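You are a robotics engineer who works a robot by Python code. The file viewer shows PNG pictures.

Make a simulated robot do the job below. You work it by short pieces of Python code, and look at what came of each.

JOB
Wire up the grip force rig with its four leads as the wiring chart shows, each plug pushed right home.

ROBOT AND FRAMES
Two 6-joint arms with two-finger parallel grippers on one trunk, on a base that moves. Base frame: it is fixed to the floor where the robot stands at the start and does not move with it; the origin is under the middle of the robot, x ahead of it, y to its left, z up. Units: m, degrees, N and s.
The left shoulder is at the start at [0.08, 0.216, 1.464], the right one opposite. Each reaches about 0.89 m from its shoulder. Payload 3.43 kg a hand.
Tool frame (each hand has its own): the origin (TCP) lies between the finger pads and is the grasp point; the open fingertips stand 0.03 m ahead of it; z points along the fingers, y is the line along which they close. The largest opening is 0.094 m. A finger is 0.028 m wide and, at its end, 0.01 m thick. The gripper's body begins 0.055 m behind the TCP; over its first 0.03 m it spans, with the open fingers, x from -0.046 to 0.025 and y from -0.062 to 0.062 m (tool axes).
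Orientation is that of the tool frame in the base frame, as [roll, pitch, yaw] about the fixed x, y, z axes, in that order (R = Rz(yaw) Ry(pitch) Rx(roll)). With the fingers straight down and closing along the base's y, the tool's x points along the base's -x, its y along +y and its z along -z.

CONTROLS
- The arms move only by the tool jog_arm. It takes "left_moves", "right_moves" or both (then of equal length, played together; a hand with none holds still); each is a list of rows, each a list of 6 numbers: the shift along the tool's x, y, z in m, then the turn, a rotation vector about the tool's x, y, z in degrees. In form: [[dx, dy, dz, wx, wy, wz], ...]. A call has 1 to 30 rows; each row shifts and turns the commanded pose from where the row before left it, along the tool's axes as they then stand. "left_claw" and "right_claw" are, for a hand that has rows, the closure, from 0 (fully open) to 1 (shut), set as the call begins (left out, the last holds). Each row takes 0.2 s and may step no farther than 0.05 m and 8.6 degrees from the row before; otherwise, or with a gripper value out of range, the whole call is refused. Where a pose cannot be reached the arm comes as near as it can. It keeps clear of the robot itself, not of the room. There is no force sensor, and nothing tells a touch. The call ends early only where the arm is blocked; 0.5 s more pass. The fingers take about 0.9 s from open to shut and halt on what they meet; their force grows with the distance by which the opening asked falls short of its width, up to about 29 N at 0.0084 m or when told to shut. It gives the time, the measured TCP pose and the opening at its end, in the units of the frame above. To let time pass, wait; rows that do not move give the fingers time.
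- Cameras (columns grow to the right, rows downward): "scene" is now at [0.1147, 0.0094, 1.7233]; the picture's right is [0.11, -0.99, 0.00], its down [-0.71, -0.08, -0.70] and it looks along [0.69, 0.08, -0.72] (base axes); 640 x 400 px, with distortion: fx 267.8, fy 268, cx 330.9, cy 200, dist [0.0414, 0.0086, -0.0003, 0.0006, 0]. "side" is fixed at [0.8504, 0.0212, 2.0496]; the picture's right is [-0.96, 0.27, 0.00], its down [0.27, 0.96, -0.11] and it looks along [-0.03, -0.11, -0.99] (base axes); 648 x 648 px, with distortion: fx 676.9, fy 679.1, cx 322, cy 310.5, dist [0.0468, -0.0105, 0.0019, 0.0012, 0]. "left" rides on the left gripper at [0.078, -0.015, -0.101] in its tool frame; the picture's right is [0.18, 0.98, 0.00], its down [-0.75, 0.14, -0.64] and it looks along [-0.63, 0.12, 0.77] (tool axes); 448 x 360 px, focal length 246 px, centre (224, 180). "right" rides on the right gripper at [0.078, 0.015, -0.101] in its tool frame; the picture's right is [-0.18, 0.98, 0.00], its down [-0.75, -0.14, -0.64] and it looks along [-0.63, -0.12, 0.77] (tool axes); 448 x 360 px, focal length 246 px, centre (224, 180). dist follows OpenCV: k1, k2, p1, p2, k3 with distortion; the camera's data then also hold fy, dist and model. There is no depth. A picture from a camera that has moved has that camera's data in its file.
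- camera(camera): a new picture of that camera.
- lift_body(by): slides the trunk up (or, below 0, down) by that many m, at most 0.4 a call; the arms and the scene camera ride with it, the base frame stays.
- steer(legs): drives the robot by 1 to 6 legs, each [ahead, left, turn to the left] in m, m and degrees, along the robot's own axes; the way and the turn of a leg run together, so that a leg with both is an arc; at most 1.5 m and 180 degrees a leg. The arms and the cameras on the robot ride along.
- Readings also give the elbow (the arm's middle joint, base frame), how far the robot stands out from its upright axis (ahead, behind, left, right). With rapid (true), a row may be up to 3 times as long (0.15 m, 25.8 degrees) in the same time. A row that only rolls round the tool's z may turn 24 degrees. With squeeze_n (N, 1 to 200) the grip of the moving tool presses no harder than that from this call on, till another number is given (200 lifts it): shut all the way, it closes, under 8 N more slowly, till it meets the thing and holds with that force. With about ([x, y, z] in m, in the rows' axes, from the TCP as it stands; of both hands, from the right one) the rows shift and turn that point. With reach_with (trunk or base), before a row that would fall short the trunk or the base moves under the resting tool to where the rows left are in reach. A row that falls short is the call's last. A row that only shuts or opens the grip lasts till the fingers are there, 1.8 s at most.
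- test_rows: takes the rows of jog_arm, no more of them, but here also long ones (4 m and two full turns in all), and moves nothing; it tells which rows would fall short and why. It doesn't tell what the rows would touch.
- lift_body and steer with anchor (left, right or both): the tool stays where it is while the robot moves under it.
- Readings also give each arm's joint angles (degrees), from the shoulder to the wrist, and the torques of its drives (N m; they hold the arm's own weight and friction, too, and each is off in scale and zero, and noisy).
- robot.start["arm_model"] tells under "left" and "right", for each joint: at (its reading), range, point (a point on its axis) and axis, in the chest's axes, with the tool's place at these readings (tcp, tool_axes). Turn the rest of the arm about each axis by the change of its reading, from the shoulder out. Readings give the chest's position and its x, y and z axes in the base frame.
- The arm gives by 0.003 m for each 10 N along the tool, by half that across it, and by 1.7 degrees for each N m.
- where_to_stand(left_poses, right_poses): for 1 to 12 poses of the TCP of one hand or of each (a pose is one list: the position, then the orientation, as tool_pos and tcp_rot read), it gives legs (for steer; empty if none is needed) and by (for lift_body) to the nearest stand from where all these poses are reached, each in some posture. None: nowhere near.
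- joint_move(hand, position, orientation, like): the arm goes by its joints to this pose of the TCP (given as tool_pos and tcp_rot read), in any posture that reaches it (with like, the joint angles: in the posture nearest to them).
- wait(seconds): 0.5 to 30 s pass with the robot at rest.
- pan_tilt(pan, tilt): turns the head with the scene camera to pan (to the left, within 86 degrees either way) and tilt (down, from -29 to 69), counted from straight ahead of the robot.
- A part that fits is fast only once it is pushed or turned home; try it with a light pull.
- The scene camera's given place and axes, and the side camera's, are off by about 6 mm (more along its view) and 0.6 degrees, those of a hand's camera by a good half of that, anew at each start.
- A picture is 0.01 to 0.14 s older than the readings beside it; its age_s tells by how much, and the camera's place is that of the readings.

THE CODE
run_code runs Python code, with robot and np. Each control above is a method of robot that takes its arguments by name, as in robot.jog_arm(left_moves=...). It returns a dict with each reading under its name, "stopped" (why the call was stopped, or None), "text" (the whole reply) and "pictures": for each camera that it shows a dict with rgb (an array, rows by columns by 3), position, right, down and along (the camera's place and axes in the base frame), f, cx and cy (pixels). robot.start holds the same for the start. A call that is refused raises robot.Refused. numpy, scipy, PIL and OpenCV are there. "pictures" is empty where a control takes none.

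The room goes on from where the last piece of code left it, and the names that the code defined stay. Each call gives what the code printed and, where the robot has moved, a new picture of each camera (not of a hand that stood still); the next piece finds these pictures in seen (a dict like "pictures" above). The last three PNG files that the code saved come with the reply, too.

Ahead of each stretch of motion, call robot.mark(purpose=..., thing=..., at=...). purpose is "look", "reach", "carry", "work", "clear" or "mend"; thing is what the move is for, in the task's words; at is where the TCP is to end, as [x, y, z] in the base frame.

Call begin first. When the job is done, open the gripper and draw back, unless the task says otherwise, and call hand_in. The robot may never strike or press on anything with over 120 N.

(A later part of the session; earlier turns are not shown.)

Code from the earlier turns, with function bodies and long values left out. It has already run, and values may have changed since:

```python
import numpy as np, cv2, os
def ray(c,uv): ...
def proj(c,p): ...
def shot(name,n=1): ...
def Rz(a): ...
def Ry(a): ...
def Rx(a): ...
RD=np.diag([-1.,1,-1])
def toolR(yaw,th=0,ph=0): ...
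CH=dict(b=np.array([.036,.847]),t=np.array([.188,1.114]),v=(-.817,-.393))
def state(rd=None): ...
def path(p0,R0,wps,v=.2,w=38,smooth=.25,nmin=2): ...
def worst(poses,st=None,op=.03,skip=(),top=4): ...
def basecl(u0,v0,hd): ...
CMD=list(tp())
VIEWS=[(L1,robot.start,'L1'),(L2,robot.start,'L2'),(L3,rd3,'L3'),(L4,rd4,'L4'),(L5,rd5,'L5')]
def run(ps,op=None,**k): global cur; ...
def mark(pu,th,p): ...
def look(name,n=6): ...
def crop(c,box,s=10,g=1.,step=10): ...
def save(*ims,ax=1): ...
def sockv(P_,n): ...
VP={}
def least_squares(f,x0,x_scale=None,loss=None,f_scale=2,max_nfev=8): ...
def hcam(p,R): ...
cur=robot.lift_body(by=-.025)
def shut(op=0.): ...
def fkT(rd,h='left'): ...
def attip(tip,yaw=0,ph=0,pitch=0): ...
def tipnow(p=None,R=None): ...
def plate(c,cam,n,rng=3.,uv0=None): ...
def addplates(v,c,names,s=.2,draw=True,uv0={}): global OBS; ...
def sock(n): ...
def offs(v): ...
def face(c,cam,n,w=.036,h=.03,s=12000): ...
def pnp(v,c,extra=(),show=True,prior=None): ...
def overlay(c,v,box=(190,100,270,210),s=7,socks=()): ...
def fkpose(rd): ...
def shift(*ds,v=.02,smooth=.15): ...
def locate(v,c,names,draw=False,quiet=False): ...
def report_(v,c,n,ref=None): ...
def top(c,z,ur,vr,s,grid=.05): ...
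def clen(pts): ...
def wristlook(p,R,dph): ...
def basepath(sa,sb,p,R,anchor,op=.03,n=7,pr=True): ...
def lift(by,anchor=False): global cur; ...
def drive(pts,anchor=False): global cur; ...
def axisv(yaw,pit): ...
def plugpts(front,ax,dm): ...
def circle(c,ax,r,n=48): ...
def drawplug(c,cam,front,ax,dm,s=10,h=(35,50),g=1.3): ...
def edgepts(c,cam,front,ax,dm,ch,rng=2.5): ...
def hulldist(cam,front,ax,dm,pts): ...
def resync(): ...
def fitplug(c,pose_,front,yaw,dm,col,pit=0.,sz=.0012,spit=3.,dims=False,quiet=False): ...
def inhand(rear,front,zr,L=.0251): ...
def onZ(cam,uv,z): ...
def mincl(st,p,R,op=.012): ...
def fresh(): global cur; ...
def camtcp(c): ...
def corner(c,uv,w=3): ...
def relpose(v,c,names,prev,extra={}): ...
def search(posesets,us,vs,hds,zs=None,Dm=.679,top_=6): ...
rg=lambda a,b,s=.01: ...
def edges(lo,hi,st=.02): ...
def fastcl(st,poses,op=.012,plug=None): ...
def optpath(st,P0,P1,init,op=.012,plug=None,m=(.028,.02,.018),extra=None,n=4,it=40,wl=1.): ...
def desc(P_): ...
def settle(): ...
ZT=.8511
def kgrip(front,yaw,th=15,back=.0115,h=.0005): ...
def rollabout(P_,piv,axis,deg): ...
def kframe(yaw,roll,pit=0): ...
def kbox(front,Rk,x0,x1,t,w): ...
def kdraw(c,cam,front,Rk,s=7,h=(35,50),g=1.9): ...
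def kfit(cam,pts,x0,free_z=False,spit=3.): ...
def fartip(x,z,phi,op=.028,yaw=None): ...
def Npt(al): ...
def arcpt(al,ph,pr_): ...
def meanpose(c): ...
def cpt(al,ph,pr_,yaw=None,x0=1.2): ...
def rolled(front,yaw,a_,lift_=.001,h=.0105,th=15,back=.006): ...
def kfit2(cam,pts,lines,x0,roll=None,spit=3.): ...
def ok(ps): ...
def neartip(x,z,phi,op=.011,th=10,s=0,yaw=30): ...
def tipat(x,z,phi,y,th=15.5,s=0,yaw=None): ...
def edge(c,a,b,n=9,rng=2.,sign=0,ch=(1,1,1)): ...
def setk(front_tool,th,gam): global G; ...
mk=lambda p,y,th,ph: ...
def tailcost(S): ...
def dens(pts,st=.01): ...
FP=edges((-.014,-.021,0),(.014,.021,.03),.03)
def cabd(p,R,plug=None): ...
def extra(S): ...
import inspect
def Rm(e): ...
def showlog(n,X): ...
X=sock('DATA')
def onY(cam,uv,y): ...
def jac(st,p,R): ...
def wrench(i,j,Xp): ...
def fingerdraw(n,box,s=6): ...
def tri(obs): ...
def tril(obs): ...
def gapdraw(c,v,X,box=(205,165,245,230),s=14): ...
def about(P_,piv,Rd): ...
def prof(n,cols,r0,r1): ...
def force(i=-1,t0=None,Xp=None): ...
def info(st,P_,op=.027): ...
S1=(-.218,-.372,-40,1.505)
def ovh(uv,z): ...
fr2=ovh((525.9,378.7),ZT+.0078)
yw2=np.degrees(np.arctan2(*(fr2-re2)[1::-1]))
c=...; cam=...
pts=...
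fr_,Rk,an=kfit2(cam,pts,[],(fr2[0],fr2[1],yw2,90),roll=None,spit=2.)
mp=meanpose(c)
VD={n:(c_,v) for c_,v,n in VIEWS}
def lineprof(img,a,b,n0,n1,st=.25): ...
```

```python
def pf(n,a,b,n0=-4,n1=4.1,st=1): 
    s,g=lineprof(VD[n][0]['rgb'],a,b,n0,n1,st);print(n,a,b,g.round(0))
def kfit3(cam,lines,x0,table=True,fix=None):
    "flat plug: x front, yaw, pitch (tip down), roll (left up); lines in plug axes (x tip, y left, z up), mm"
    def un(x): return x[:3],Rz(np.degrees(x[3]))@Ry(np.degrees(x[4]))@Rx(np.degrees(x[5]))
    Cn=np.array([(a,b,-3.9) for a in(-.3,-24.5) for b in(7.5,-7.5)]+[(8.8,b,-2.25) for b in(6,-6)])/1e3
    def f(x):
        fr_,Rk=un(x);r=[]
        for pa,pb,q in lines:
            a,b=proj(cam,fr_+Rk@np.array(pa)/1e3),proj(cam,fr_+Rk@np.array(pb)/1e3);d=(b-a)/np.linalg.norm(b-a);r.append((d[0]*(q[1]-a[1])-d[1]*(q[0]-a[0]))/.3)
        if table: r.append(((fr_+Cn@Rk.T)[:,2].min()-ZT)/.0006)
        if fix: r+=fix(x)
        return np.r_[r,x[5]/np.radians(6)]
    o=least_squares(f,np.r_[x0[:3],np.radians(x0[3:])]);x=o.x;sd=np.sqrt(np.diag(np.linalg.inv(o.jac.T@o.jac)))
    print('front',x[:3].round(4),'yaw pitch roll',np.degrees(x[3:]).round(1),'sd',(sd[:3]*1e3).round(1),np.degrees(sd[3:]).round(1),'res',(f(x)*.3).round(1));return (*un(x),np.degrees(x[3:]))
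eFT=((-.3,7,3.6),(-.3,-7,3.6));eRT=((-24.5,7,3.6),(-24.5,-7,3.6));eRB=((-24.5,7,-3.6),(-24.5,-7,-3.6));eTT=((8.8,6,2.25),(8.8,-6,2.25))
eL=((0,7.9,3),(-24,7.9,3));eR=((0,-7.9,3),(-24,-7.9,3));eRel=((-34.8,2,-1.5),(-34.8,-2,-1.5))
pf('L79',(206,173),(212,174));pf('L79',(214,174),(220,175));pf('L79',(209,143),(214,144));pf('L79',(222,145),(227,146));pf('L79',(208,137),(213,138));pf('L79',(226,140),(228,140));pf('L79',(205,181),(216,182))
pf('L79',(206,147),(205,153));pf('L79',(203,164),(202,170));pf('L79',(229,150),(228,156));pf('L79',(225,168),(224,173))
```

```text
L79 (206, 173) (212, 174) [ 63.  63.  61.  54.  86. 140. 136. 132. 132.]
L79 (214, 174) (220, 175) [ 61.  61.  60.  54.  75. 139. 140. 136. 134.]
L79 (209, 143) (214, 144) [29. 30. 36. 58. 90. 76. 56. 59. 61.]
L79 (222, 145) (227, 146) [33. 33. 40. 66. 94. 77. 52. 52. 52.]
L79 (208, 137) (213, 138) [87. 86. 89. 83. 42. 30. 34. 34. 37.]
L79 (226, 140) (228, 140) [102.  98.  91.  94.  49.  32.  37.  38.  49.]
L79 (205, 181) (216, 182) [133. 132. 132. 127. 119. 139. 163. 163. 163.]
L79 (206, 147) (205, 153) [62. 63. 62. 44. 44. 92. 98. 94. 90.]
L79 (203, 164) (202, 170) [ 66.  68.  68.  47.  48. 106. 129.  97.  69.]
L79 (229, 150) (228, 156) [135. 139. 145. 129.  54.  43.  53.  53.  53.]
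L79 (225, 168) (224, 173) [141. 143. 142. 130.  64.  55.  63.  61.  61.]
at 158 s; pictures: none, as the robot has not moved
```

```python
ln79=[(*eFT,(209,173.65)),(*eFT,(217,174.8)),(*eRT,(211.5,143.7)),(*eRT,(224.5,145.6)),(*eRB,(210.5,137.15)),(*eRB,(227,139.7)),(*eTT,(210.4,182.4)),(*eR,(204.95,149.9)),(*eR,(201.95,166.9)),(*eL,(228.95,153.1)),(*eL,(225,170.6))]
cam79=hcam(*meanpose(VD['L79'][0]))
fr_,Rk,an=kfit3(cam79,ln79,np.r_[.1153,-.1311,.855,101,11,0])
kfit3(cam79,ln79,np.r_[.1153,-.1311,.855,101,11,0],table=False)
pf('L63',(215,184),(225,184));pf('L63',(223,148),(229,148));pf('L63',(212,143),(215,143));pf('L63',(230,144),(232,145));pf('L63',(214,195),(220,195));pf('L63',(234,155),(233,161));pf('L63',(230,174),(229,180))
pf('L78',(205,193),(211,194));pf('L78',(216,195),(222,195));pf('L78',(208,154),(212,154),-4,8.1);pf('L78',(226,156),(229,156),-4,8.1);pf('L78',(205,162),(204,170));pf('L78',(202,182),(201,190));pf('L78',(231,164),(230,170));pf('L78',(227,182),(226,188))
```

```text
front [ 0.116  -0.1327  0.8566] yaw pitch roll [100.4  14.2   1.5] sd [0.2 0.3 0.6] [0.8 0.8 2.3] res [-0.4 -0.3 -0.3 -0.1  0.4  0.7 -0.1 -0.1 -0.4  0.2  0.3  0.5  0.1]
front [ 0.1169 -0.1344  0.8612] yaw pitch roll [100.1  16.3  -1. ] sd [0.3 0.5 1.3] [0.8 0.9 2.2] res [-0.1 -0.1 -0.1 -0.   0.1  0.1  0.1  0.2 -0.  -0.2  0.1 -0. ]
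L63 (215, 184) (225, 184) [22. 22. 23. 22. 23. 58. 93. 94. 93.]
L63 (223, 148) (229, 148) [30. 27. 15. 19. 49. 47. 28. 23. 26.]
L63 (212, 143) (215, 143) [132. 131. 137. 121.  46.  28.  23.  15.  33.]
L63 (230, 144) (232, 145) [138. 137. 143. 117.  52.  38.  32.  21.  32.]
L63 (214, 195) (220, 195) [ 95.  97.  98.  97. 101. 131. 151. 148. 148.]
L63 (234, 155) (233, 161) [38. 30. 32. 24. 18. 25. 25. 24. 23.]
L63 (230, 174) (229, 180) [118. 142. 140.  77.  20.  19.  22.  23.  23.]
L78 (205, 193) (211, 194) [25. 28. 28. 29. 19. 23. 28. 32. 34.]
L78 (216, 195) (222, 195) [31. 32. 33. 32. 14. 25. 31. 33. 36.]
L78 (208, 154) (212, 154) [92. 92. 94. 50. 42. 34. 16. 13. 13. 13. 13. 13. 13.]
L78 (226, 156) (229, 156) [93. 95. 96. 69. 48. 50. 21. 13. 15. 13. 13. 13. 12.]
L78 (205, 162) (204, 170) [ 13.  14.  14.  11.  21.  72. 112.  75.  61.]
L78 (202, 182) (201, 190) [27. 30. 30. 23. 27. 57. 63. 56. 57.]
L78 (231, 164) (230, 170) [75. 75. 86. 77. 21.  6. 12. 12. 12.]
L78 (227, 182) (226, 188) [32. 32. 35. 24. 12. 17. 17. 16. 15.]
at 158 s; pictures: none, as the robot has not moved
```

```python
ln78=[(*eFT,(208,194.0)),(*eFT,(219,195.4)),(*eRB,(210,152.95)),(*eRB,(227.5,155.2)),(*eR,(203.85,166)),(*eR,(200.9,186)),(*eL,(230.95,167.1)),(*eL,(227.3,185.1))]
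cam78=hcam(*VP['L78']);print(X)
kfit3(cam78,ln78,np.r_[X[0]-.001,X[1],X[2],0,0,0],table=False,fix=lambda x:[x[4]/.02])
ln63=[(*eFT,(220,185.0)),(*eRT,(226,148.5)),(*eRB,(213.5,142.55)),(*eRB,(231.2,144.05)),(*eTT,(217,195.9)),(*eL,(230.55,177.2)),(*eL,(235.6,151))]
Rg=RD.T@Ry(-15)
c63=hcam(np.zeros(3),toolR(0,15,-13));f63=toolR(0,15,-13)@np.array([-.0241,0,.0218])
r=kfit3(c63,ln63,np.r_[f63,0,0,0],table=False,fix=lambda x:[(toolR(0,15,-13).T@(x[:3]+Rz(np.degrees(x[3]))@[-.012,0,0]))[1]/.0003,x[3]/.03]);print(f63)
```

```text
[ 0.2913 -0.5592  0.8901]
front [ 0.2883 -0.5599  0.8935] yaw pitch roll [0.4 0.2 3.3] sd [0.4 0.3 0.9] [0.8 1.1 2.9] res [ 0.1 -0.  -0.1  0.  -0.1 -0.   0.1  0.   0.   0.2]
front [ 0.0168  0.0056 -0.0244] yaw pitch roll [1.7 3.2 3.7] sd [0.4 0.4 0.9] [0.8 1.1 3.5] res [-0.2 -0.3  0.2  0.2  0.  -0.  -0.2 -0.4  0.3  0.2]
[ 0.0176  0.0061 -0.0266]
at 158 s; pictures: none, as the robot has not moved
```

```python
mp=meanpose(VD['L79'][0]);o79=ray(cam79,(224,180))[0]
f2=np.array([.1169,-.1344,.8612]);f2=o79+(f2-o79)*1.024;print(f2)
ft=np.array([-.0266,0,.0195]);Rk2=toolR(100.3,30,0);off=mp[0]-CMD[0]
Pk=(f2-Rk2@ft-off*[1,1,.6],Rk2);print(desc(Pk),'corner z',(Pk[0]+off*.6+Rk2@[-.014,0,.03])[2]-ZT,info(state(),Pk))
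ps=path(CMD[0],CMD[1],[Pk],v=.04,w=18,smooth=.2);worst(ps,op=.029)
mark('reach','second black plug',Pk[0])
if ok(ps):
    run(ps)
    c=look('L80',8);save(crop(c,(0,0,448,360),2,1.3,50),crop(c,(190,125,250,215),8,1.5,5))
```

```text
[ 0.1163 -0.1329  0.8574]
([0.118, -0.145, 0.888], 'yaw 100 th 30 ph -0') corner z 0.00350057881404342 D 0.547 q [  88.   -4.   87.   24. -101.   53.] body 0.139 self True [(0.065, 'block', 'table'), (0.0722, 'body', 'table')]
n 6 Dmax 0.547 qmin [  80.   -9.   87.   14. -101.   53.] qmax [ 88.  -4.  99.  24. -97.  61.]
   [('finger', 'table', 0.0041, 5), ('block', 'table', 0.065, 5), ('body', 'table', 0.0722, 5), ('wrist', 'table', 0.0967, 5)]
every row is in reach
t 159.3 cmd [ 0.1183 -0.1451  0.8882] meas-cmd mm [-0.1  1.1 -0.2] rot [-0.11  0.07  0.25] open 0.029 
 q [87.9, -3.7, 0.0, 86.6, 23.9, -101.3, 53.5] tq [-0.92, 5.89, -2.38, 9.81, 0.7, -0.25, 0.18] st [ -0.3171  -0.3982 -40.0314   1.5061]
at 159 s; pictures: scene, left, side, p131.png
```

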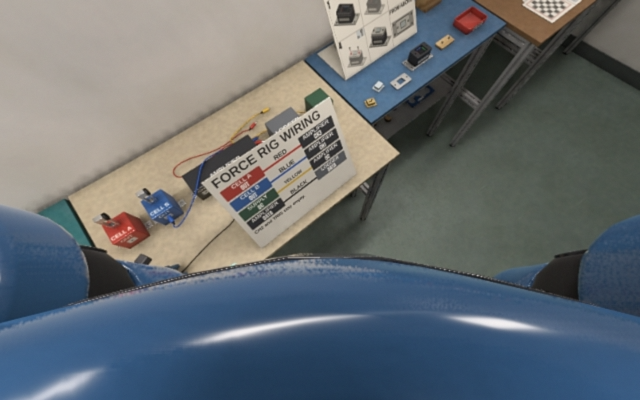

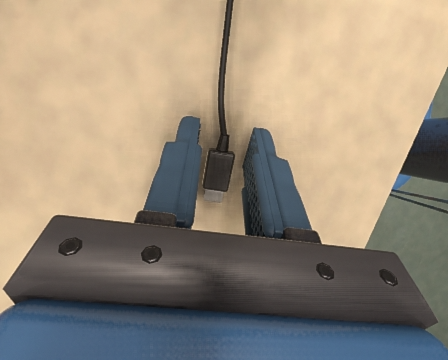

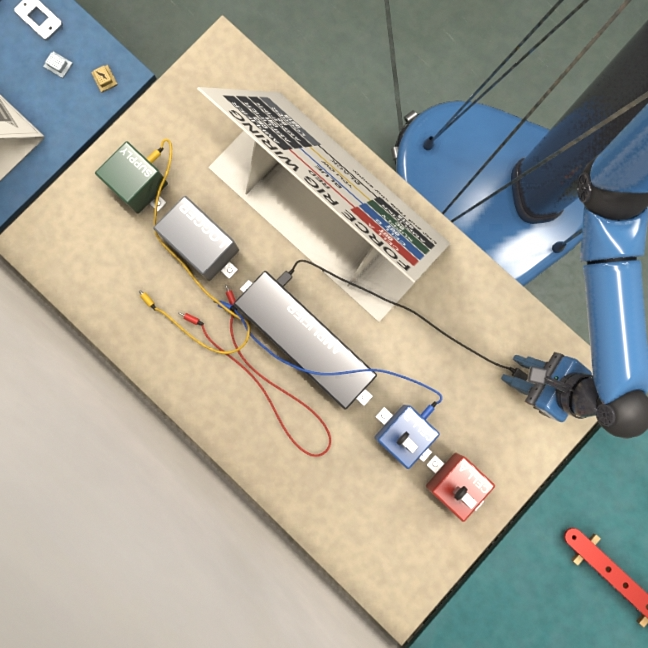

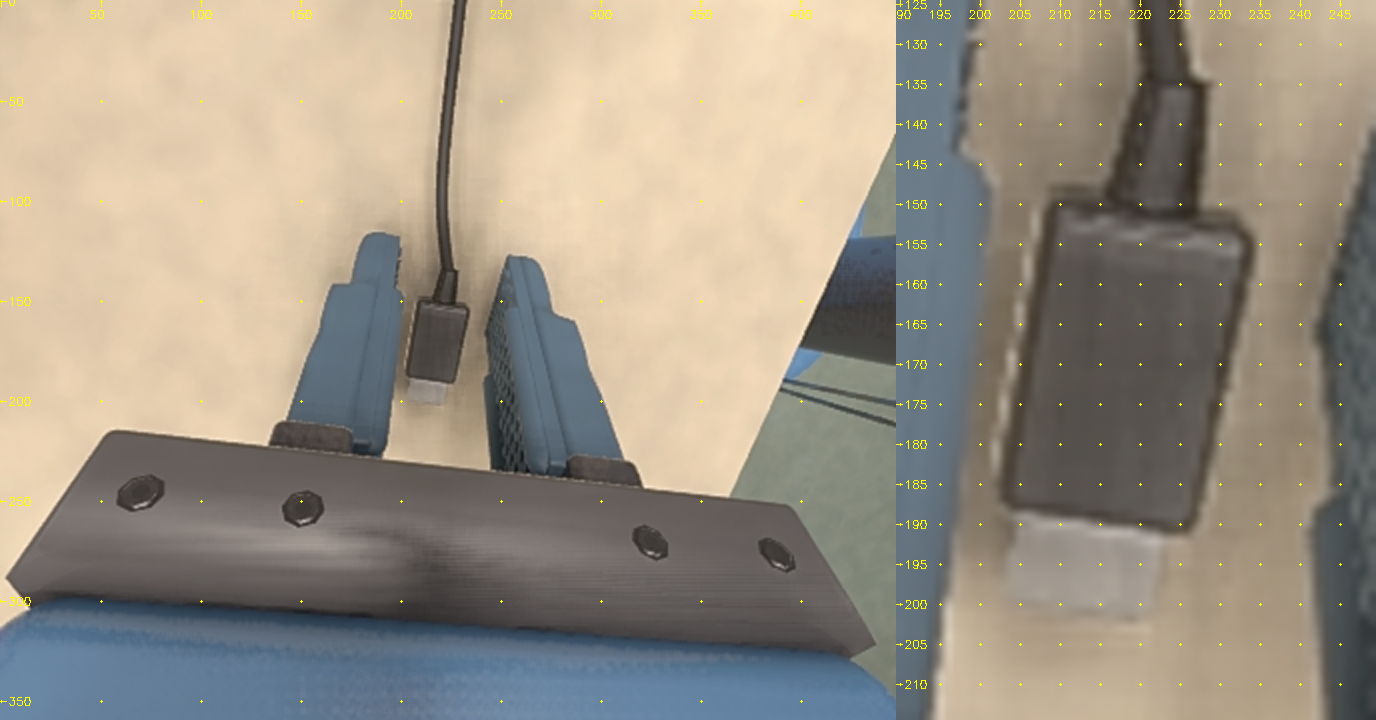

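```python
shut()
c=look('L81',10);VD={n:(c_,v) for c_,v,n in VIEWS}
save(crop(VD['L80'][0],(195,125,245,215),9,1.5,5),crop(c,(195,125,245,215),9,1.7,5))
n='L80'
pf(n,(206,188),(212,189));pf(n,(216,190),(222,191));pf(n,(211,152),(216,153));pf(n,(226,154),(231,155));pf(n,(210,148),(214,149));pf(n,(229,151),(231,151));pf(n,(206,200),(218,202))
pf(n,(207,156),(206,162));pf(n,(204,176),(203,184));pf(n,(233,159),(232,165));pf(n,(229,180),(228,186))
```

```text
t 160.0 cmd [ 0.1183 -0.1451  0.8882] meas-cmd mm [-0.2  1.  -0.5] rot [-0.11  0.07  0.25] open 0.016 
 q [87.9, -3.7, 0.0, 86.6, 23.9, -101.2, 53.5] tq [-0.65, 6.34, -2.63, 9.17, 0.76, -0.26, 0.12] st [ -0.3171  -0.3982 -40.0314   1.5061]
L80 (206, 188) (212, 189) [ 48.  49.  49.  42.  46. 109. 121. 111. 107.]
L80 (216, 190) (222, 191) [ 53.  53.  51.  40.  82. 142. 124. 116. 117.]
L80 (211, 152) (216, 153) [43. 40. 33. 56. 70. 69. 56. 55. 51.]
L80 (226, 154) (231, 155) [64. 46. 39. 52. 79. 85. 63. 60. 59.]
L80 (210, 148) (214, 149) [84. 82. 84. 66. 49. 43. 38. 51. 62.]
L80 (229, 151) (231, 151) [101.  98. 100.  99.  58.  53.  41.  66.  81.]
L80 (206, 200) (218, 202) [121. 123. 123. 119. 112. 121. 123. 125. 125.]
L80 (207, 156) (206, 162) [ 48.  49.  38.  33.  73. 102.  74.  73.  75.]
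L80 (204, 176) (203, 184) [49. 51. 49. 35. 46. 98. 85. 72. 74.]
L80 (233, 159) (232, 165) [102. 106. 108.  84.  38.  44.  57.  55.  54.]
L80 (229, 180) (228, 186) [100. 101. 101. 105.  59.  43.  57.  55.  54.]
at 160 s; pictures: scene, left, side, p132.png
```

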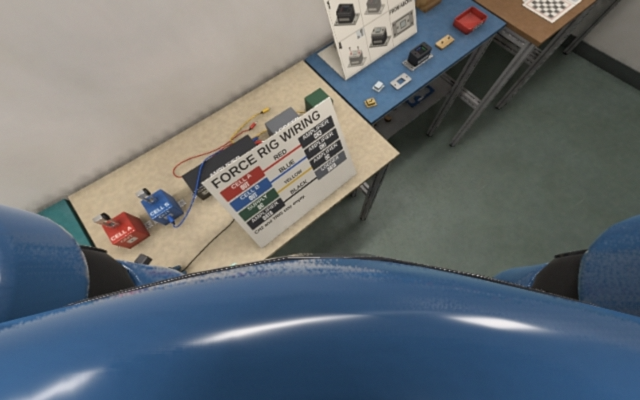

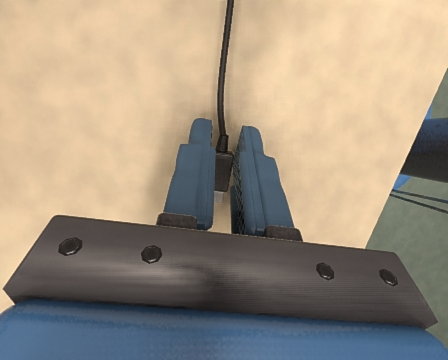

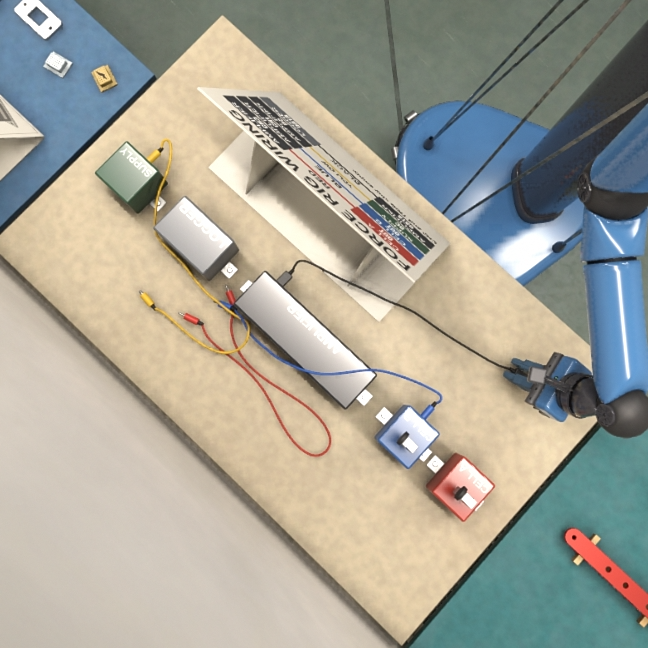

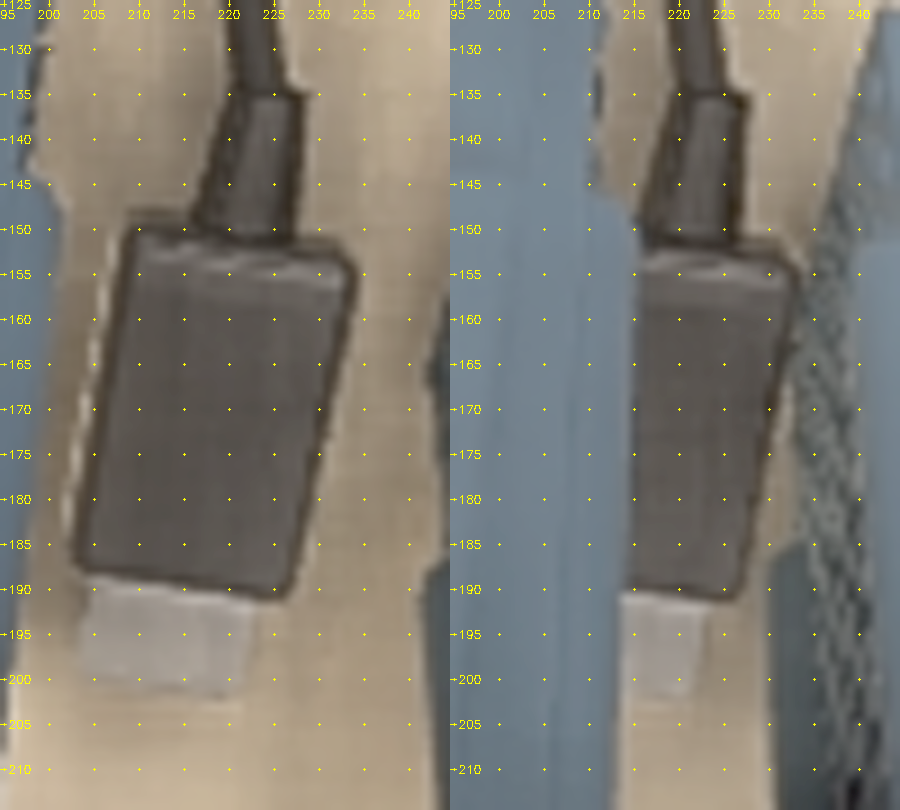

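```python
ln80=[(*eFT,(208.9,189.05)),(*eFT,(219,190.5)),(*eRT,(213.4,152.95)),(*eRT,(228.4,155.1)),(*eRB,(212.2,147.6)),(*eRB,(230,150.6)),(*eTT,(212,201.5)),(*eR,(206.4,159)),(*eR,(203.15,180)),(*eL,(233.3,162.1)),(*eL,(228.85,183.1))]
def jointk(views,x0):
    Cn=np.array([(a,b,-3.9) for a in(-.3,-24.5) for b in(7.5,-7.5)]+[(8.8,b,-2.25) for b in(6,-6)])/1e3
    def f(x):
        Rk=Rz(np.degrees(x[3]))@Ry(np.degrees(x[4]))@Rx(np.degrees(x[5]));r=[];S_=x[6:9]
        for i,(n,lines) in enumerate(views):
            p_,R_=meanpose(VD[n][0]);cam=hcam(p_+x[9+3*i:12+3*i],R_)
            for pa,pb,q in lines:
                a,b=proj(cam,x[:3]+Rk@(np.array(pa)*S_)/1e3),proj(cam,x[:3]+Rk@(np.array(pb)*S_)/1e3);d=(b-a)/np.linalg.norm(b-a);r.append((d[0]*(q[1]-a[1])-d[1]*(q[0]-a[0]))/.25)
        r.append(((x[:3]+(Cn*S_)@Rk.T)[:,2].min()-ZT)/.0002)
        return np.r_[r,x[5]/np.radians(6),(S_-1.015)/[.025,.02,.04],x[9:]/.0006]
    o=least_squares(f,np.r_[x0[:3],np.radians(x0[3:]),1,1,1,np.zeros(3*len(views))],x_scale='jac');x=o.x;sd=np.sqrt(np.diag(np.linalg.inv(o.jac.T@o.jac)))
    print('front',x[:3].round(4),'ang',np.degrees(x[3:6]).round(1),'sd',(sd[:3]*1e3).round(1),np.degrees(sd[3:6]).round(1),'scale',x[6:9].round(3),'off',(x[9:]*1e3).round(1),'\nres',(f(x)*.25).round(1));return x
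xk=jointk([('L79',ln79),('L80',ln80)],np.r_[f2,100.3,15,0])
p80,R80=meanpose(VD['L80'][0]);p80=p80+xk[12:15];Rk=Rz(np.degrees(xk[3]))@Ry(np.degrees(xk[4]))
ftk=R80.T@(xk[:3]-p80);axk=R80.T@Rk[:,0];print(ftk*1e3,axk,np.degrees(np.arcsin(-axk[2])))
n='L81';pf(n,(216,190),(222,191));pf(n,(217,153),(223,154));pf(n,(226,154),(230,155));pf(n,(228,151),(231,151));pf(n,(215,201),(220,202))
```

```text
front [ 0.116  -0.1316  0.856 ] ang [100.4  16.4   0.1] sd [0.5 0.5 0.3] [0.5 0.9 1.6] scale [1.022 1.022 1.071] off [-0.1  1.  -0.3  0.1 -1.   0.4] 
res [-0.2 -0.2  0.1  0.2  0.1  0.1 -0.2  0.2 -0.2 -0.1  0.1  0.3  0.2 -0.5 -0.4  0.3  0.1 -0.1 -0.1  0.   0.   0.1 -0.   0.   0.1  0.1  0.4 -0.   0.4 -0.1  0.  -0.4  0.1]
[-28.3884  -0.0769  20.8675] [-0.9717 -0.0023 -0.236 ] 13.652800910314673
L81 (216, 190) (222, 191) [ 46.  46.  46.  36.  52. 119. 118. 105. 102.]
L81 (217, 153) (223, 154) [39. 28. 19. 42. 60. 68. 52. 49. 48.]
L81 (226, 154) (230, 155) [69. 44. 35. 37. 63. 75. 56. 49. 48.]
L81 (228, 151) (231, 151) [95. 92. 94. 98. 58. 47. 32. 45. 60.]
L81 (215, 201) (220, 202) [106. 107. 108. 111. 106. 112. 114. 112. 113.]
at 160 s; pictures: none, as the robot has not moved
```

```python
cam80=hcam(*meanpose(VD['L80'][0]))
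r=kfit3(cam80,[l for l in ln80 if l[0] not in(eRT[0],eTT[0])],np.r_[f2,100.3,15,0],table=False,fix=lambda x:[(x[4]-np.radians(16))/.01])
o_=ray(cam80,(224,180))[0];f_=o_+(r[0]-o_)*1.023;pp,RR=meanpose(VD['L80'][0]);print(RR.T@(f_-pp)*1e3)
setk((-.0279,0,.0203),14,0);print(G)
Xl=sock('l1');KP=np.array([G[0]+G[1]@[a,b,0] for a in(0,-.02,-.034) for b in(-.008,.008)]+[G[0]+G[1]@[-.05,0,0]])
Ppre=attip(Xl+[-.004,0,0],0,0,.5);Phome=attip(Xl+[.008,0,0],0,0,0)
for st_ in[S1,(-.218,-.367,-40,1.506),(-.222,-.367,-40,1.506),(-.222,-.362,-40,1.506)]:
    print(st_,basecl(*st_[:3]),'\n ',info(st_,Ppre,.016),'\n ',info(st_,Phome,.016))
```

```text
front [ 0.1164 -0.1313  0.8595] yaw pitch roll [100.5  16.    1.5] sd [0.3 0.1 0.9] [0.7 0.6 3.1] res [-0.   0.   0.  -0.  -0.   0.   0.  -0.   0.   0.1]
[-28.0846  -0.0062  20.6133]
(array([-0.0366,  0.    ,  0.0181]), array([[-0.9703,  0.    ,  0.2419],
       [ 0.    ,  1.    ,  0.    ],
       [-0.2419,  0.    , -0.9703]]))
(-0.218, -0.372, -40, 1.505) (np.float64(0.1074842680806833), np.float64(0.09120511524750347), np.float64(0.06364475835855529)) 
  D 0.667 q [-13.  37.  38.  12. -83.  51.] body 0.240 self True [(0.0119, 'cam', 'gusset'), (0.0169, 'fore', 'chart')] 
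  D 0.672 q [-12.  39.  34.  11. -81.  50.] body 0.250 self True [(0.0058, 'finger', 'box'), (0.0221, 'cam', 'gusset')]
(-0.218, -0.367, -40, 1.506) (np.float64(0.10295519625097722), np.float64(0.09120511524750347), np.float64(0.06364475835855529)) 
  D 0.671 q [-13.  38.  35.  12. -82.  51.] body 0.245 self True [(0.0119, 'cam', 'gusset'), (0.0175, 'finger', 'box')] 
  D 0.676 q [-12.  41.  30.  11. -80.  50.] body 0.257 self True [(0.0058, 'finger', 'box'), (0.0221, 'cam', 'gusset')]
(-0.222, -0.367, -40, 1.506) (np.float64(0.10474876298427223), np.float64(0.09520511524750347), np.float64(0.0676447583585553)) 
  D 0.673 q [-13.  39.  33.  12. -81.  50.] body 0.250 self True [(0.0119, 'cam', 'gusset'), (0.0175, 'finger', 'box')] 
  D 0.678 q [-12.  42.  28.  11. -79.  49.] body 0.262 self True [(0.0058, 'finger', 'box'), (0.0221, 'cam', 'gusset')]
(-0.222, -0.362, -40, 1.506) (np.float64(0.10019245143619686), np.float64(0.09520511524750347), np.float64(0.0676447583585553)) 
  D 0.676 q [-13.  41.  30.  12. -80.  50.] body 0.256 self True [(0.0119, 'cam', 'gusset'), (0.0175, 'finger', 'box')] 
  D 0.681 q [-12.  44.  23.  11. -76.  49.] body 0.271 self True [(0.0058, 'finger', 'box'), (0.0221, 'cam', 'gusset')]
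at 160 s; pictures: none, as the robot has not moved
```

```python
setk((-.0281,0,.0205),14,0);S1=(-.218,-.374,-40,1.506)
for PM2 in[mk((.195,-.29,.93),50,24,0),mk((.205,-.295,.93),45,25,0),mk((.205,-.3,.93),45,27,-3),mk((.21,-.305,.935),42,27,-3)]:
    print(desc(PM2),round(cabd(*PM2),3),info(S1,PM2,.016))
PM2=mk((.205,-.3,.93),45,27,-3);basepath(state(),S1,*PM2,True,op=.016)
Pup=(CMD[0]+[.004,-.012,.025],toolR(96,29,0))
ps=path(CMD[0],CMD[1],[Pup,mk((.16,-.225,.925),70,28,0),PM2],v=.14,w=34,smooth=.25)
a,h,f,D,q,bc=fastcl(state(),ps,.016,KP);print(a.min(),h.min(),f.round(3),q[:,4].min(),bc.min(),min(cabd(*p) for p in ps));ok(ps)
K1B=np.array([[u_,-.5589,.8901] for u_ in np.arange(.235,.29,.01)]+[[.226,-.545,.885],[.222,-.53,.88]])
def ex2(S):
    c=0
    for p,R in S:
        Q_=p+np.vstack([FP,KP])@R.T;c+=600*max(0,.03-cabd(p,R))**2+600*max(0,.028-np.sqrt(((Q_[:,None]-K1B[None])**2).sum(2)).min())**2
    return c
Pap=attip(Xl+[-.008,.012,.012],0,0,4)
W2=optpath(S1,PM2,Pap,[mk((.235,-.385,.935),34,33,-4),mk((.26,-.465,.945),22,38,-7),mk((.265,-.54,.955),10,34,-8),mk((.262,-.62,.945),3,25,-4)],op=.016,plug=KP,m=(.024,.02,.014),extra=ex2,it=30)
for w in W2: print(desc(w))
print(info(S1,Pap,.016))
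```

```text
([0.195, -0.29, 0.93], 'yaw 50 th 24 ph -0') 0.033 D 0.473 q [  47.  -14.  105.   17. -109.   46.] body 0.089 self True [(0.0459, 'cam', 'chart'), (0.0541, 'body', 'bar')]
([0.205, -0.295, 0.93], 'yaw 45 th 25 ph -0') 0.026 D 0.484 q [  45.  -11.  103.   17. -111.   43.] body 0.102 self True [(0.0413, 'block', 'bar'), (0.0446, 'block', 'box')]
([0.205, -0.3, 0.93], 'yaw 45 th 27 ph -3') 0.03 D 0.493 q [  44.   -9.  101.   17. -113.   46.] body 0.111 self False [(0.0367, 'block', 'bar'), (0.0409, 'block', 'box')]
([0.21, -0.305, 0.935], 'yaw 42 th 27 ph -3') 0.026 D 0.493 q [  42.   -8.  100.   16. -114.   45.] body 0.116 self False [(0.0327, 'block', 'bar'), (0.0419, 'wrist', 'bar')]
anchor [ 0.205 -0.3    0.93 ] worst (0.0367, 'block', 'bar') Dmax 0.559 q6 -113 leg 0.109 rod 0.064
0.08085480239121465 0.036722271709498315 [0.009 0.022 0.031 0.034 0.037 0.04  0.042 0.043 0.044 0.045 0.045] -112.32084724317573 0.1339202289137622 0.030072759597492893
every row is in reach
cost 0.4140 arm 0.016 hand 0.019 finger 0.009 D 0.672 q6 -113 body 0.111
([0.243, -0.412, 0.936], 'yaw 49 th 40 ph 6')
([0.268, -0.485, 0.96], 'yaw 46 th 60 ph 3')
([0.275, -0.546, 0.969], 'yaw 31 th 67 ph 2')
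([0.262, -0.609, 0.952], 'yaw 9 th 46 ph 1')
D 0.658 q [-11.  34.  45.  14. -90.  50.] body 0.232 self True [(0.0161, 'fore', 'chart'), (0.0225, 'finger', 'box')]
at 160 s; pictures: scene, side
```

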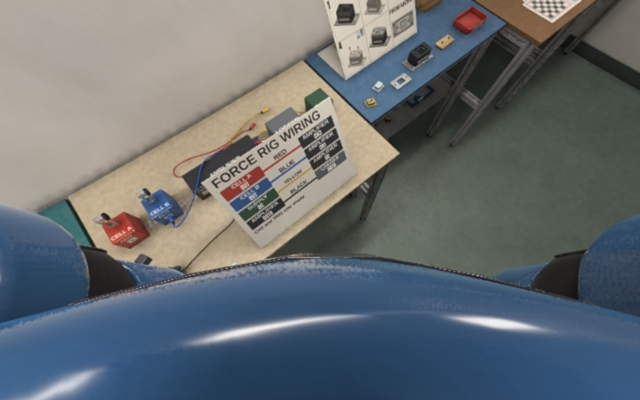

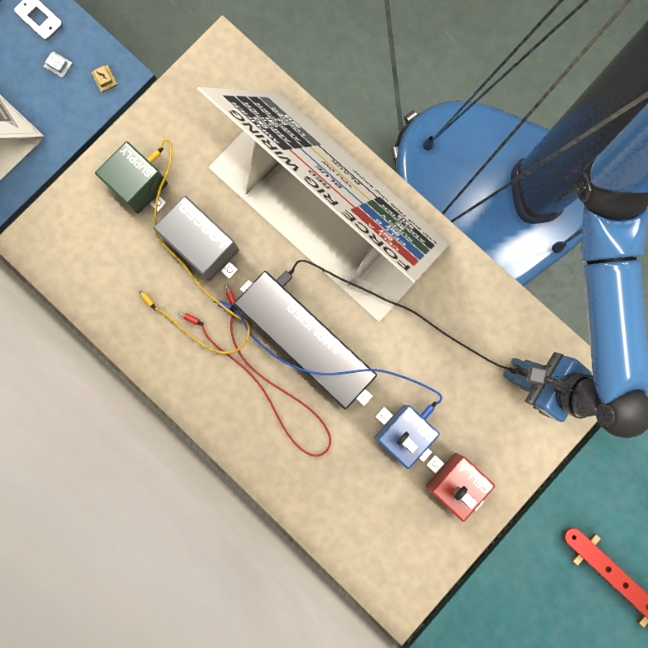

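```python
PM2=mk((.2,-.29,.955),55,19,0);print(info(S1,PM2,.016),info(state(),PM2,.016))
def ex3(S):
    c=ex2(S)
    for p,R in S:
        t_=p+R@KP[-1];c+=100*max(0,t_[0]-.245)**2
        if t_[1]>-.37:c+=300*max(0,t_[0]-.215-max(0,-.3-t_[1])*.4)**2
    return c
W3=optpath(S1,PM2,Pap,[mk((.235,-.385,.995),48,18,0),mk((.26,-.465,1.015),42,18,0),mk((.27,-.54,1.01),32,18,0),mk((.268,-.62,.975),14,18,0)],op=.016,plug=KP,m=(.024,.022,.014),extra=ex3,it=35)
for w in W3: print(desc(w),(w[0]+w[1]@KP[-1]).round(3))
```

```text
D 0.441 q [  46.  -16.  113.   15. -109.   53.] body 0.081 self False [(0.0347, 'cam', 'chart'), (0.0647, 'body', 'bar')] D 0.506 q [  48.    0.   97.   15. -110.   51.] body 0.156 self True [(0.0347, 'cam', 'chart'), (0.0647, 'body', 'bar')]
cost 0.4969 arm 0.016 hand 0.019 finger 0.005 D 0.658 q6 -110 body 0.081
([0.256, -0.357, 0.993], 'yaw 58 th 23 ph 5') [ 0.246 -0.377  0.97 ]
([0.257, -0.477, 1.027], 'yaw 47 th 16 ph 7') [ 0.246 -0.494  1.001]
([0.257, -0.599, 1.043], 'yaw 33 th 9 ph 4') [ 0.244 -0.609  1.015]
([0.267, -0.666, 1.009], 'yaw 17 th 20 ph -6') [ 0.246 -0.67   0.984]
at 160 s; pictures: none, as the robot has not moved
```

```python
PM2=mk((.205,-.295,.95),52,21,0);print(info(S1,PM2,.016),cabd(*PM2))
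Pap=attip(Xl+[-.009,.004,.018],0,0,5);print(desc(Pap),info(S1,Pap,.016))
def ex3(S):
    c=ex2(S)
    for p,R in S:
        t_=p+R@KP[-1];c+=30*max(0,t_[0]-.25)**2
        if t_[1]>-.37:c+=200*max(0,t_[0]-.215-max(0,-.3-t_[1])*.4)**2
    return c
W3=optpath(S1,PM2,Pap,[mk((.25,-.37,.99),52,23,3),mk((.265,-.465,1.015),45,20,5),mk((.27,-.56,1.02),33,18,3),mk((.27,-.64,.99),16,21,-3)],op=.016,plug=KP,m=(.022,.022,.016),extra=ex3,it=90,wl=.6)
for w in W3: print(desc(w),(w[0]+w[1]@KP[-1]).round(3))
ps=path(*PM2,W3+[Pap,Ppre],v=.14,w=34,smooth=.22);a,h,f,D,q,bc=fastcl(S1,ps,.016,KP);print(a.round(3),'\n',h.round(3),'\n',f.round(3),q[:,4].min(),bc.min(),min(cabd(*p) for p in ps))
```

```text
D 0.453 q [  45.  -14.  110.   16. -110.   51.] body 0.090 self True [(0.0373, 'cam', 'chart'), (0.0572, 'block', 'bar')] 0.027519924946350836
([0.253, -0.687, 0.937], 'yaw -0 th 19 ph -0') D 0.661 q [-12.  36.  42.  15. -90.  50.] body 0.239 self True [(0.0237, 'fore', 'chart'), (0.0244, 'cam', 'chart')]
cost 0.3050 arm 0.019 hand 0.019 finger 0.007 D 0.661 q6 -110 body 0.090
([0.256, -0.364, 1.001], 'yaw 62 th 23 ph 5') [ 0.247 -0.385  0.978]
([0.261, -0.486, 1.032], 'yaw 53 th 16 ph 6') [ 0.251 -0.504  1.006]
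([0.26, -0.609, 1.043], 'yaw 38 th 12 ph 2') [ 0.247 -0.62   1.016]
([0.262, -0.671, 1.008], 'yaw 19 th 23 ph -6') [ 0.239 -0.676  0.985]
[0.106 0.099 0.093 0.085 0.075 0.061 0.047 0.037 0.03  0.024 0.022 0.022 0.022 0.021 0.019 0.021 0.028 0.031 0.028 0.024 0.019 0.016] 
 [0.035 0.026 0.017 0.024 0.032 0.032 0.032 0.032 0.033 0.033 0.034 0.034 0.034 0.033 0.03  0.029 0.027 0.02  0.022 0.023 0.016 0.012] 
 [0.063 0.052 0.042 0.041 0.047 0.053 0.06  0.057 0.06  0.071 0.078 0.077 0.076 0.078 0.072 0.06  0.049 0.031 0.011 0.007 0.006 0.004] -109.92394076677581 0.09216638537621322 0.026247432508483628
at 160 s; pictures: none, as the robot has not moved
```

```python
Pup=(CMD[0]+[.004,-.014,.027],toolR(96,28,0))
ps=path(CMD[0],CMD[1],[Pup,mk((.16,-.225,.935),74,24,0),PM2],v=.15,w=36,smooth=.25)
a,h,f,D,q,bc=fastcl(state(),ps,.016,KP);print(a.min(),h.min(),f.round(3),q[:,4].min(),bc.min(),min(cabd(*p) for p in ps));basepath(state(),S1,*PM2,True,op=.016)
mark('carry','black plug to LOGGER DATA',Phome[0])
if ok(ps):
    run(ps)
    if not cur['stopped']:
        drive([S1[:3]],anchor=True);resync()
        c=look('L82',8);save(crop(VD['L81'][0],(195,125,245,215),9,1.7,5),crop(c,(195,125,245,215),9,1.7,5))
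```

```text
0.10475664845971389 0.037252959727524335 [0.009 0.023 0.035 0.042 0.048 0.053 0.057 0.062 0.065 0.065] -110.48076263392083 0.1281094534309176 0.027519924946350836
anchor [ 0.205 -0.295  0.95 ] worst (0.0373, 'cam', 'chart') Dmax 0.52 q6 -111 leg 0.109 rod 0.064
every row is in reach
t 162.4 cmd [ 0.205 -0.295  0.95 ] meas-cmd mm [-0.8 -0.2 -0.4] rot [ 0.01  0.34 -0.01] open 0.016 
 q [47.3, 2.2, 0.0, 93.7, 15.7, -110.7, 48.4] tq [-0.72, 7.88, -2.77, 9.14, 0.71, -0.2, 0.16] st [ -0.3169  -0.3981 -40.0257   1.5061]
drive t 165.5 None [ -0.2196  -0.374  -39.939    1.5054] [-0.837, 0.003] meas-cmd [-3.1  0.3 -0.9] [-0.12  0.33  0.03]
fk-cmd [-2.3  0.6 -0.8] meas-cmd [-3.1  0.3 -0.9]
at 166 s; pictures: scene, right, left, side, p133.png
```

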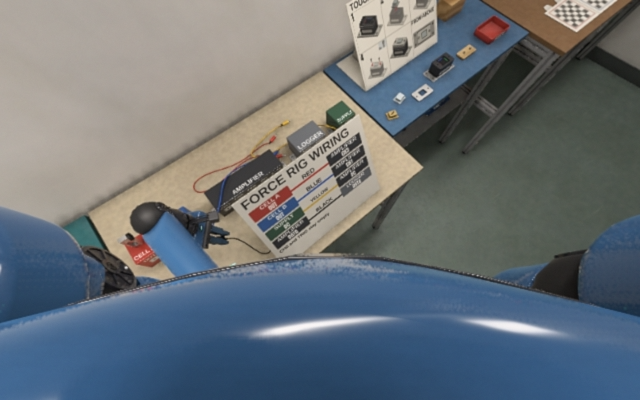

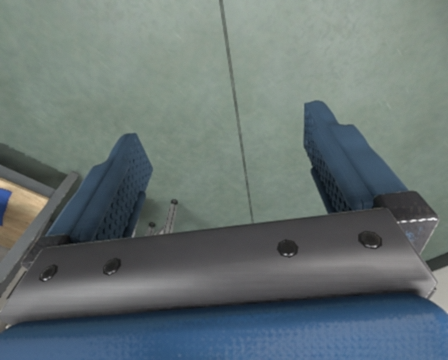

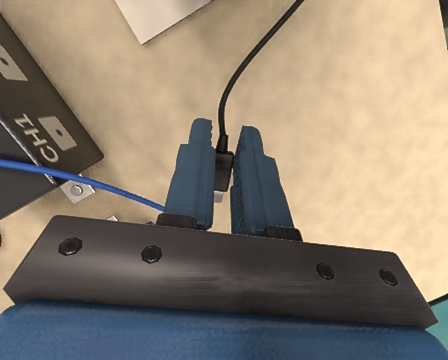

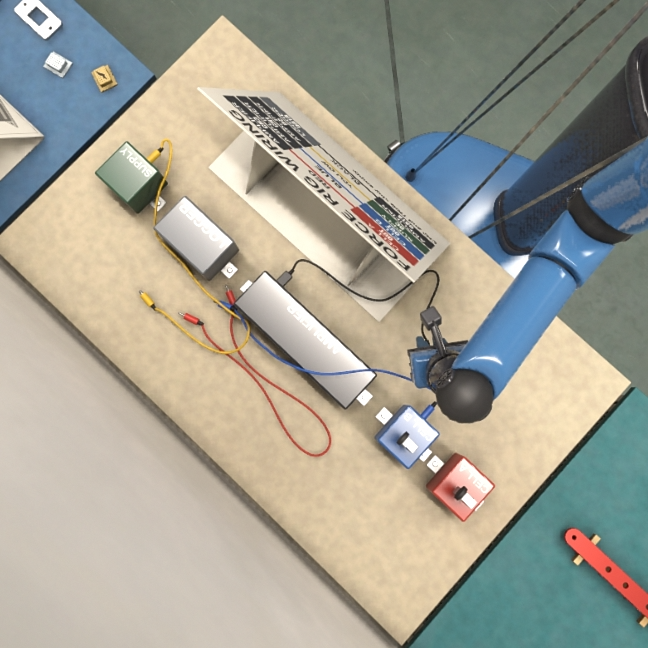

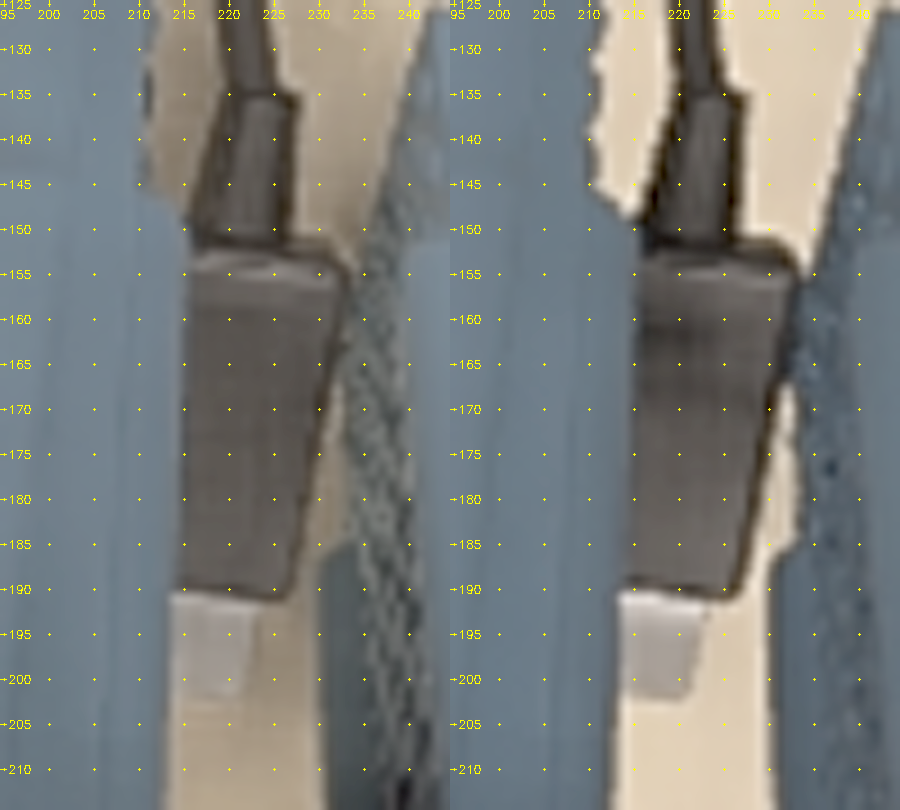

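```python
d=shot('side',6);s_=shot('scene',6);save(crop(d,(330,220,480,350),6,1.2,20),crop(s_,(190,190,330,270),7,1.2,20))
print(CH,[ovh(uv,ZT+.003).round(3) for uv in[(434,271),(439,277),(412,283),(380,300)]],ovh((451,246),ZT))
```

```text
{'b': array([0.026, 0.853]), 't': array([0.18 , 1.115]), 'v': (-0.811, -0.388)} [array([ 0.081, -0.376,  0.854]), array([ 0.083, -0.362,  0.854]), array([ 0.124, -0.39 ,  0.854]), array([ 0.186, -0.411,  0.854])] [ 0.0252 -0.3841  0.8511]
at 166 s; pictures: p134.png
```

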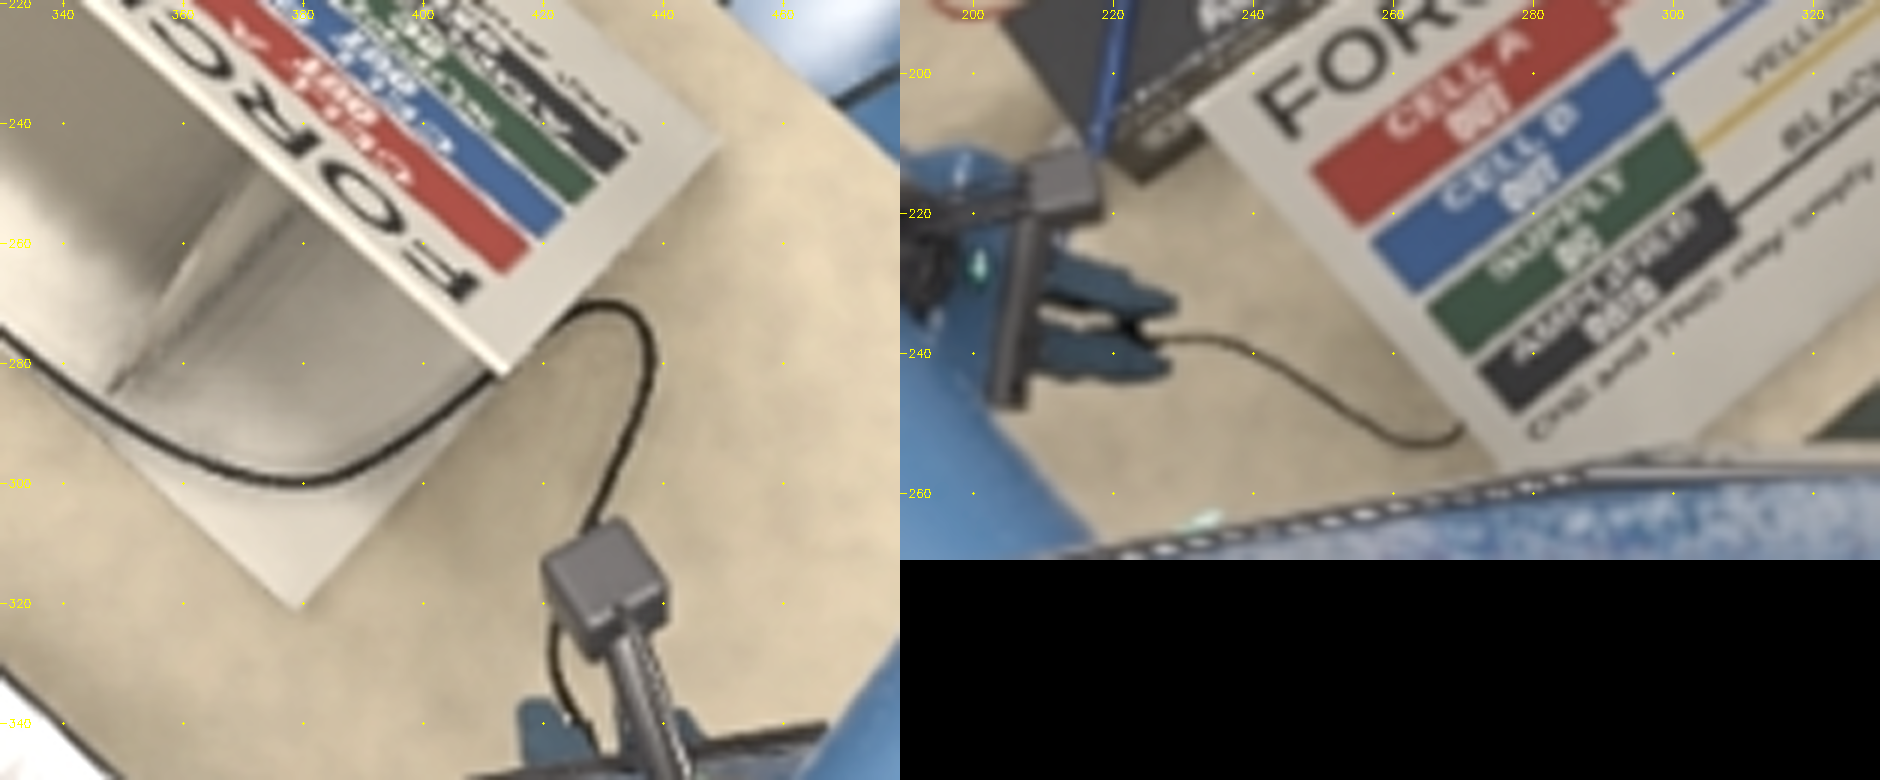

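```python
CMD[0]=CMD[0]+[-.0025,.0004,0];st=state()
W3[0]=(W3[0][0]+[.003,.004,0],W3[0][1])
Ppre=attip(Xl+[-.0045,0,.0008],0,0,1)
ps=path(CMD[0],CMD[1],W3+[Pap],v=.14,w=34,smooth=.22)
ps=path(CMD[0],CMD[1],W3+[Pap,Ppre],v=.13,w=32,smooth=.24)
a,h,f,D,q,bc=fastcl(st,ps,.016,KP);print(a.round(3),'\n',h.round(3),'\n',f.round(3),q[:,4].min(),bc.min(),D.max(),min(cabd(*p) for p in ps))
print([((tipnow(*p)-Xl)*1000).round(0).tolist() for p in ps[-6:]])
```

```text
[0.107 0.102 0.096 0.09  0.083 0.071 0.057 0.045 0.036 0.029 0.024 0.022 0.022 0.022 0.022 0.02  0.02  0.024 0.03  0.03  0.028 0.024 0.02  0.018] 
 [0.034 0.028 0.02  0.022 0.032 0.034 0.034 0.033 0.033 0.033 0.033 0.034 0.034 0.034 0.034 0.031 0.029 0.028 0.024 0.021 0.022 0.023 0.016 0.013] 
 [0.066 0.056 0.044 0.039 0.043 0.049 0.055 0.061 0.057 0.06  0.07  0.078 0.077 0.077 0.077 0.078 0.066 0.056 0.043 0.025 0.008 0.007 0.006 0.005] -110.12591304463294 0.09150025025123806 0.6674627367180085 0.027339096795507754
[[-6.0, 32.0, 81.0], [-6.0, 22.0, 62.0], [-7.0, 14.0, 42.0], [-8.0, 6.0, 23.0], [-6.0, 1.0, 6.0], [-5.0, 0.0, 1.0]]
at 166 s; pictures: none, as the robot has not moved
```

```python
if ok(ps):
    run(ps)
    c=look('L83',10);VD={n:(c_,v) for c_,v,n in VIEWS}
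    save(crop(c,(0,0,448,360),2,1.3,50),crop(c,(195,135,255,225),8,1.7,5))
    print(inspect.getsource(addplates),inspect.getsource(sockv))
```

```text
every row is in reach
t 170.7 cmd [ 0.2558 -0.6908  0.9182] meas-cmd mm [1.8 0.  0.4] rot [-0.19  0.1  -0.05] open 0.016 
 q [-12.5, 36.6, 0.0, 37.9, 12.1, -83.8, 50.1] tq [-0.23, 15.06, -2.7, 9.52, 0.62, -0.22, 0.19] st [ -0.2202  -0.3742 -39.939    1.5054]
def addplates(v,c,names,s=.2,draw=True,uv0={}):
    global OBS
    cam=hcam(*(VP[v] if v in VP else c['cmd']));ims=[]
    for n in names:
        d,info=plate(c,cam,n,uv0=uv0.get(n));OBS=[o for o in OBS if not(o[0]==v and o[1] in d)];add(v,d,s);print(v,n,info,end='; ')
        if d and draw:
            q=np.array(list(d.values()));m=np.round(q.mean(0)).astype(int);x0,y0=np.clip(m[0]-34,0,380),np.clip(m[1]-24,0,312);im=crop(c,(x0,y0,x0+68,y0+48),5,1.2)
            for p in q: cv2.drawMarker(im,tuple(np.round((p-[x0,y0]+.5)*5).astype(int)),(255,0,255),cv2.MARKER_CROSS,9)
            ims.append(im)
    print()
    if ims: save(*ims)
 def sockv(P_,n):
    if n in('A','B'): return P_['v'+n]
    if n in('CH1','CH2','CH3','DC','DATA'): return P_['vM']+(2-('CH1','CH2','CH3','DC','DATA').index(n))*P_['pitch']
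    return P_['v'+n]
at 171 s; pictures: scene, left, side, p135.png
```

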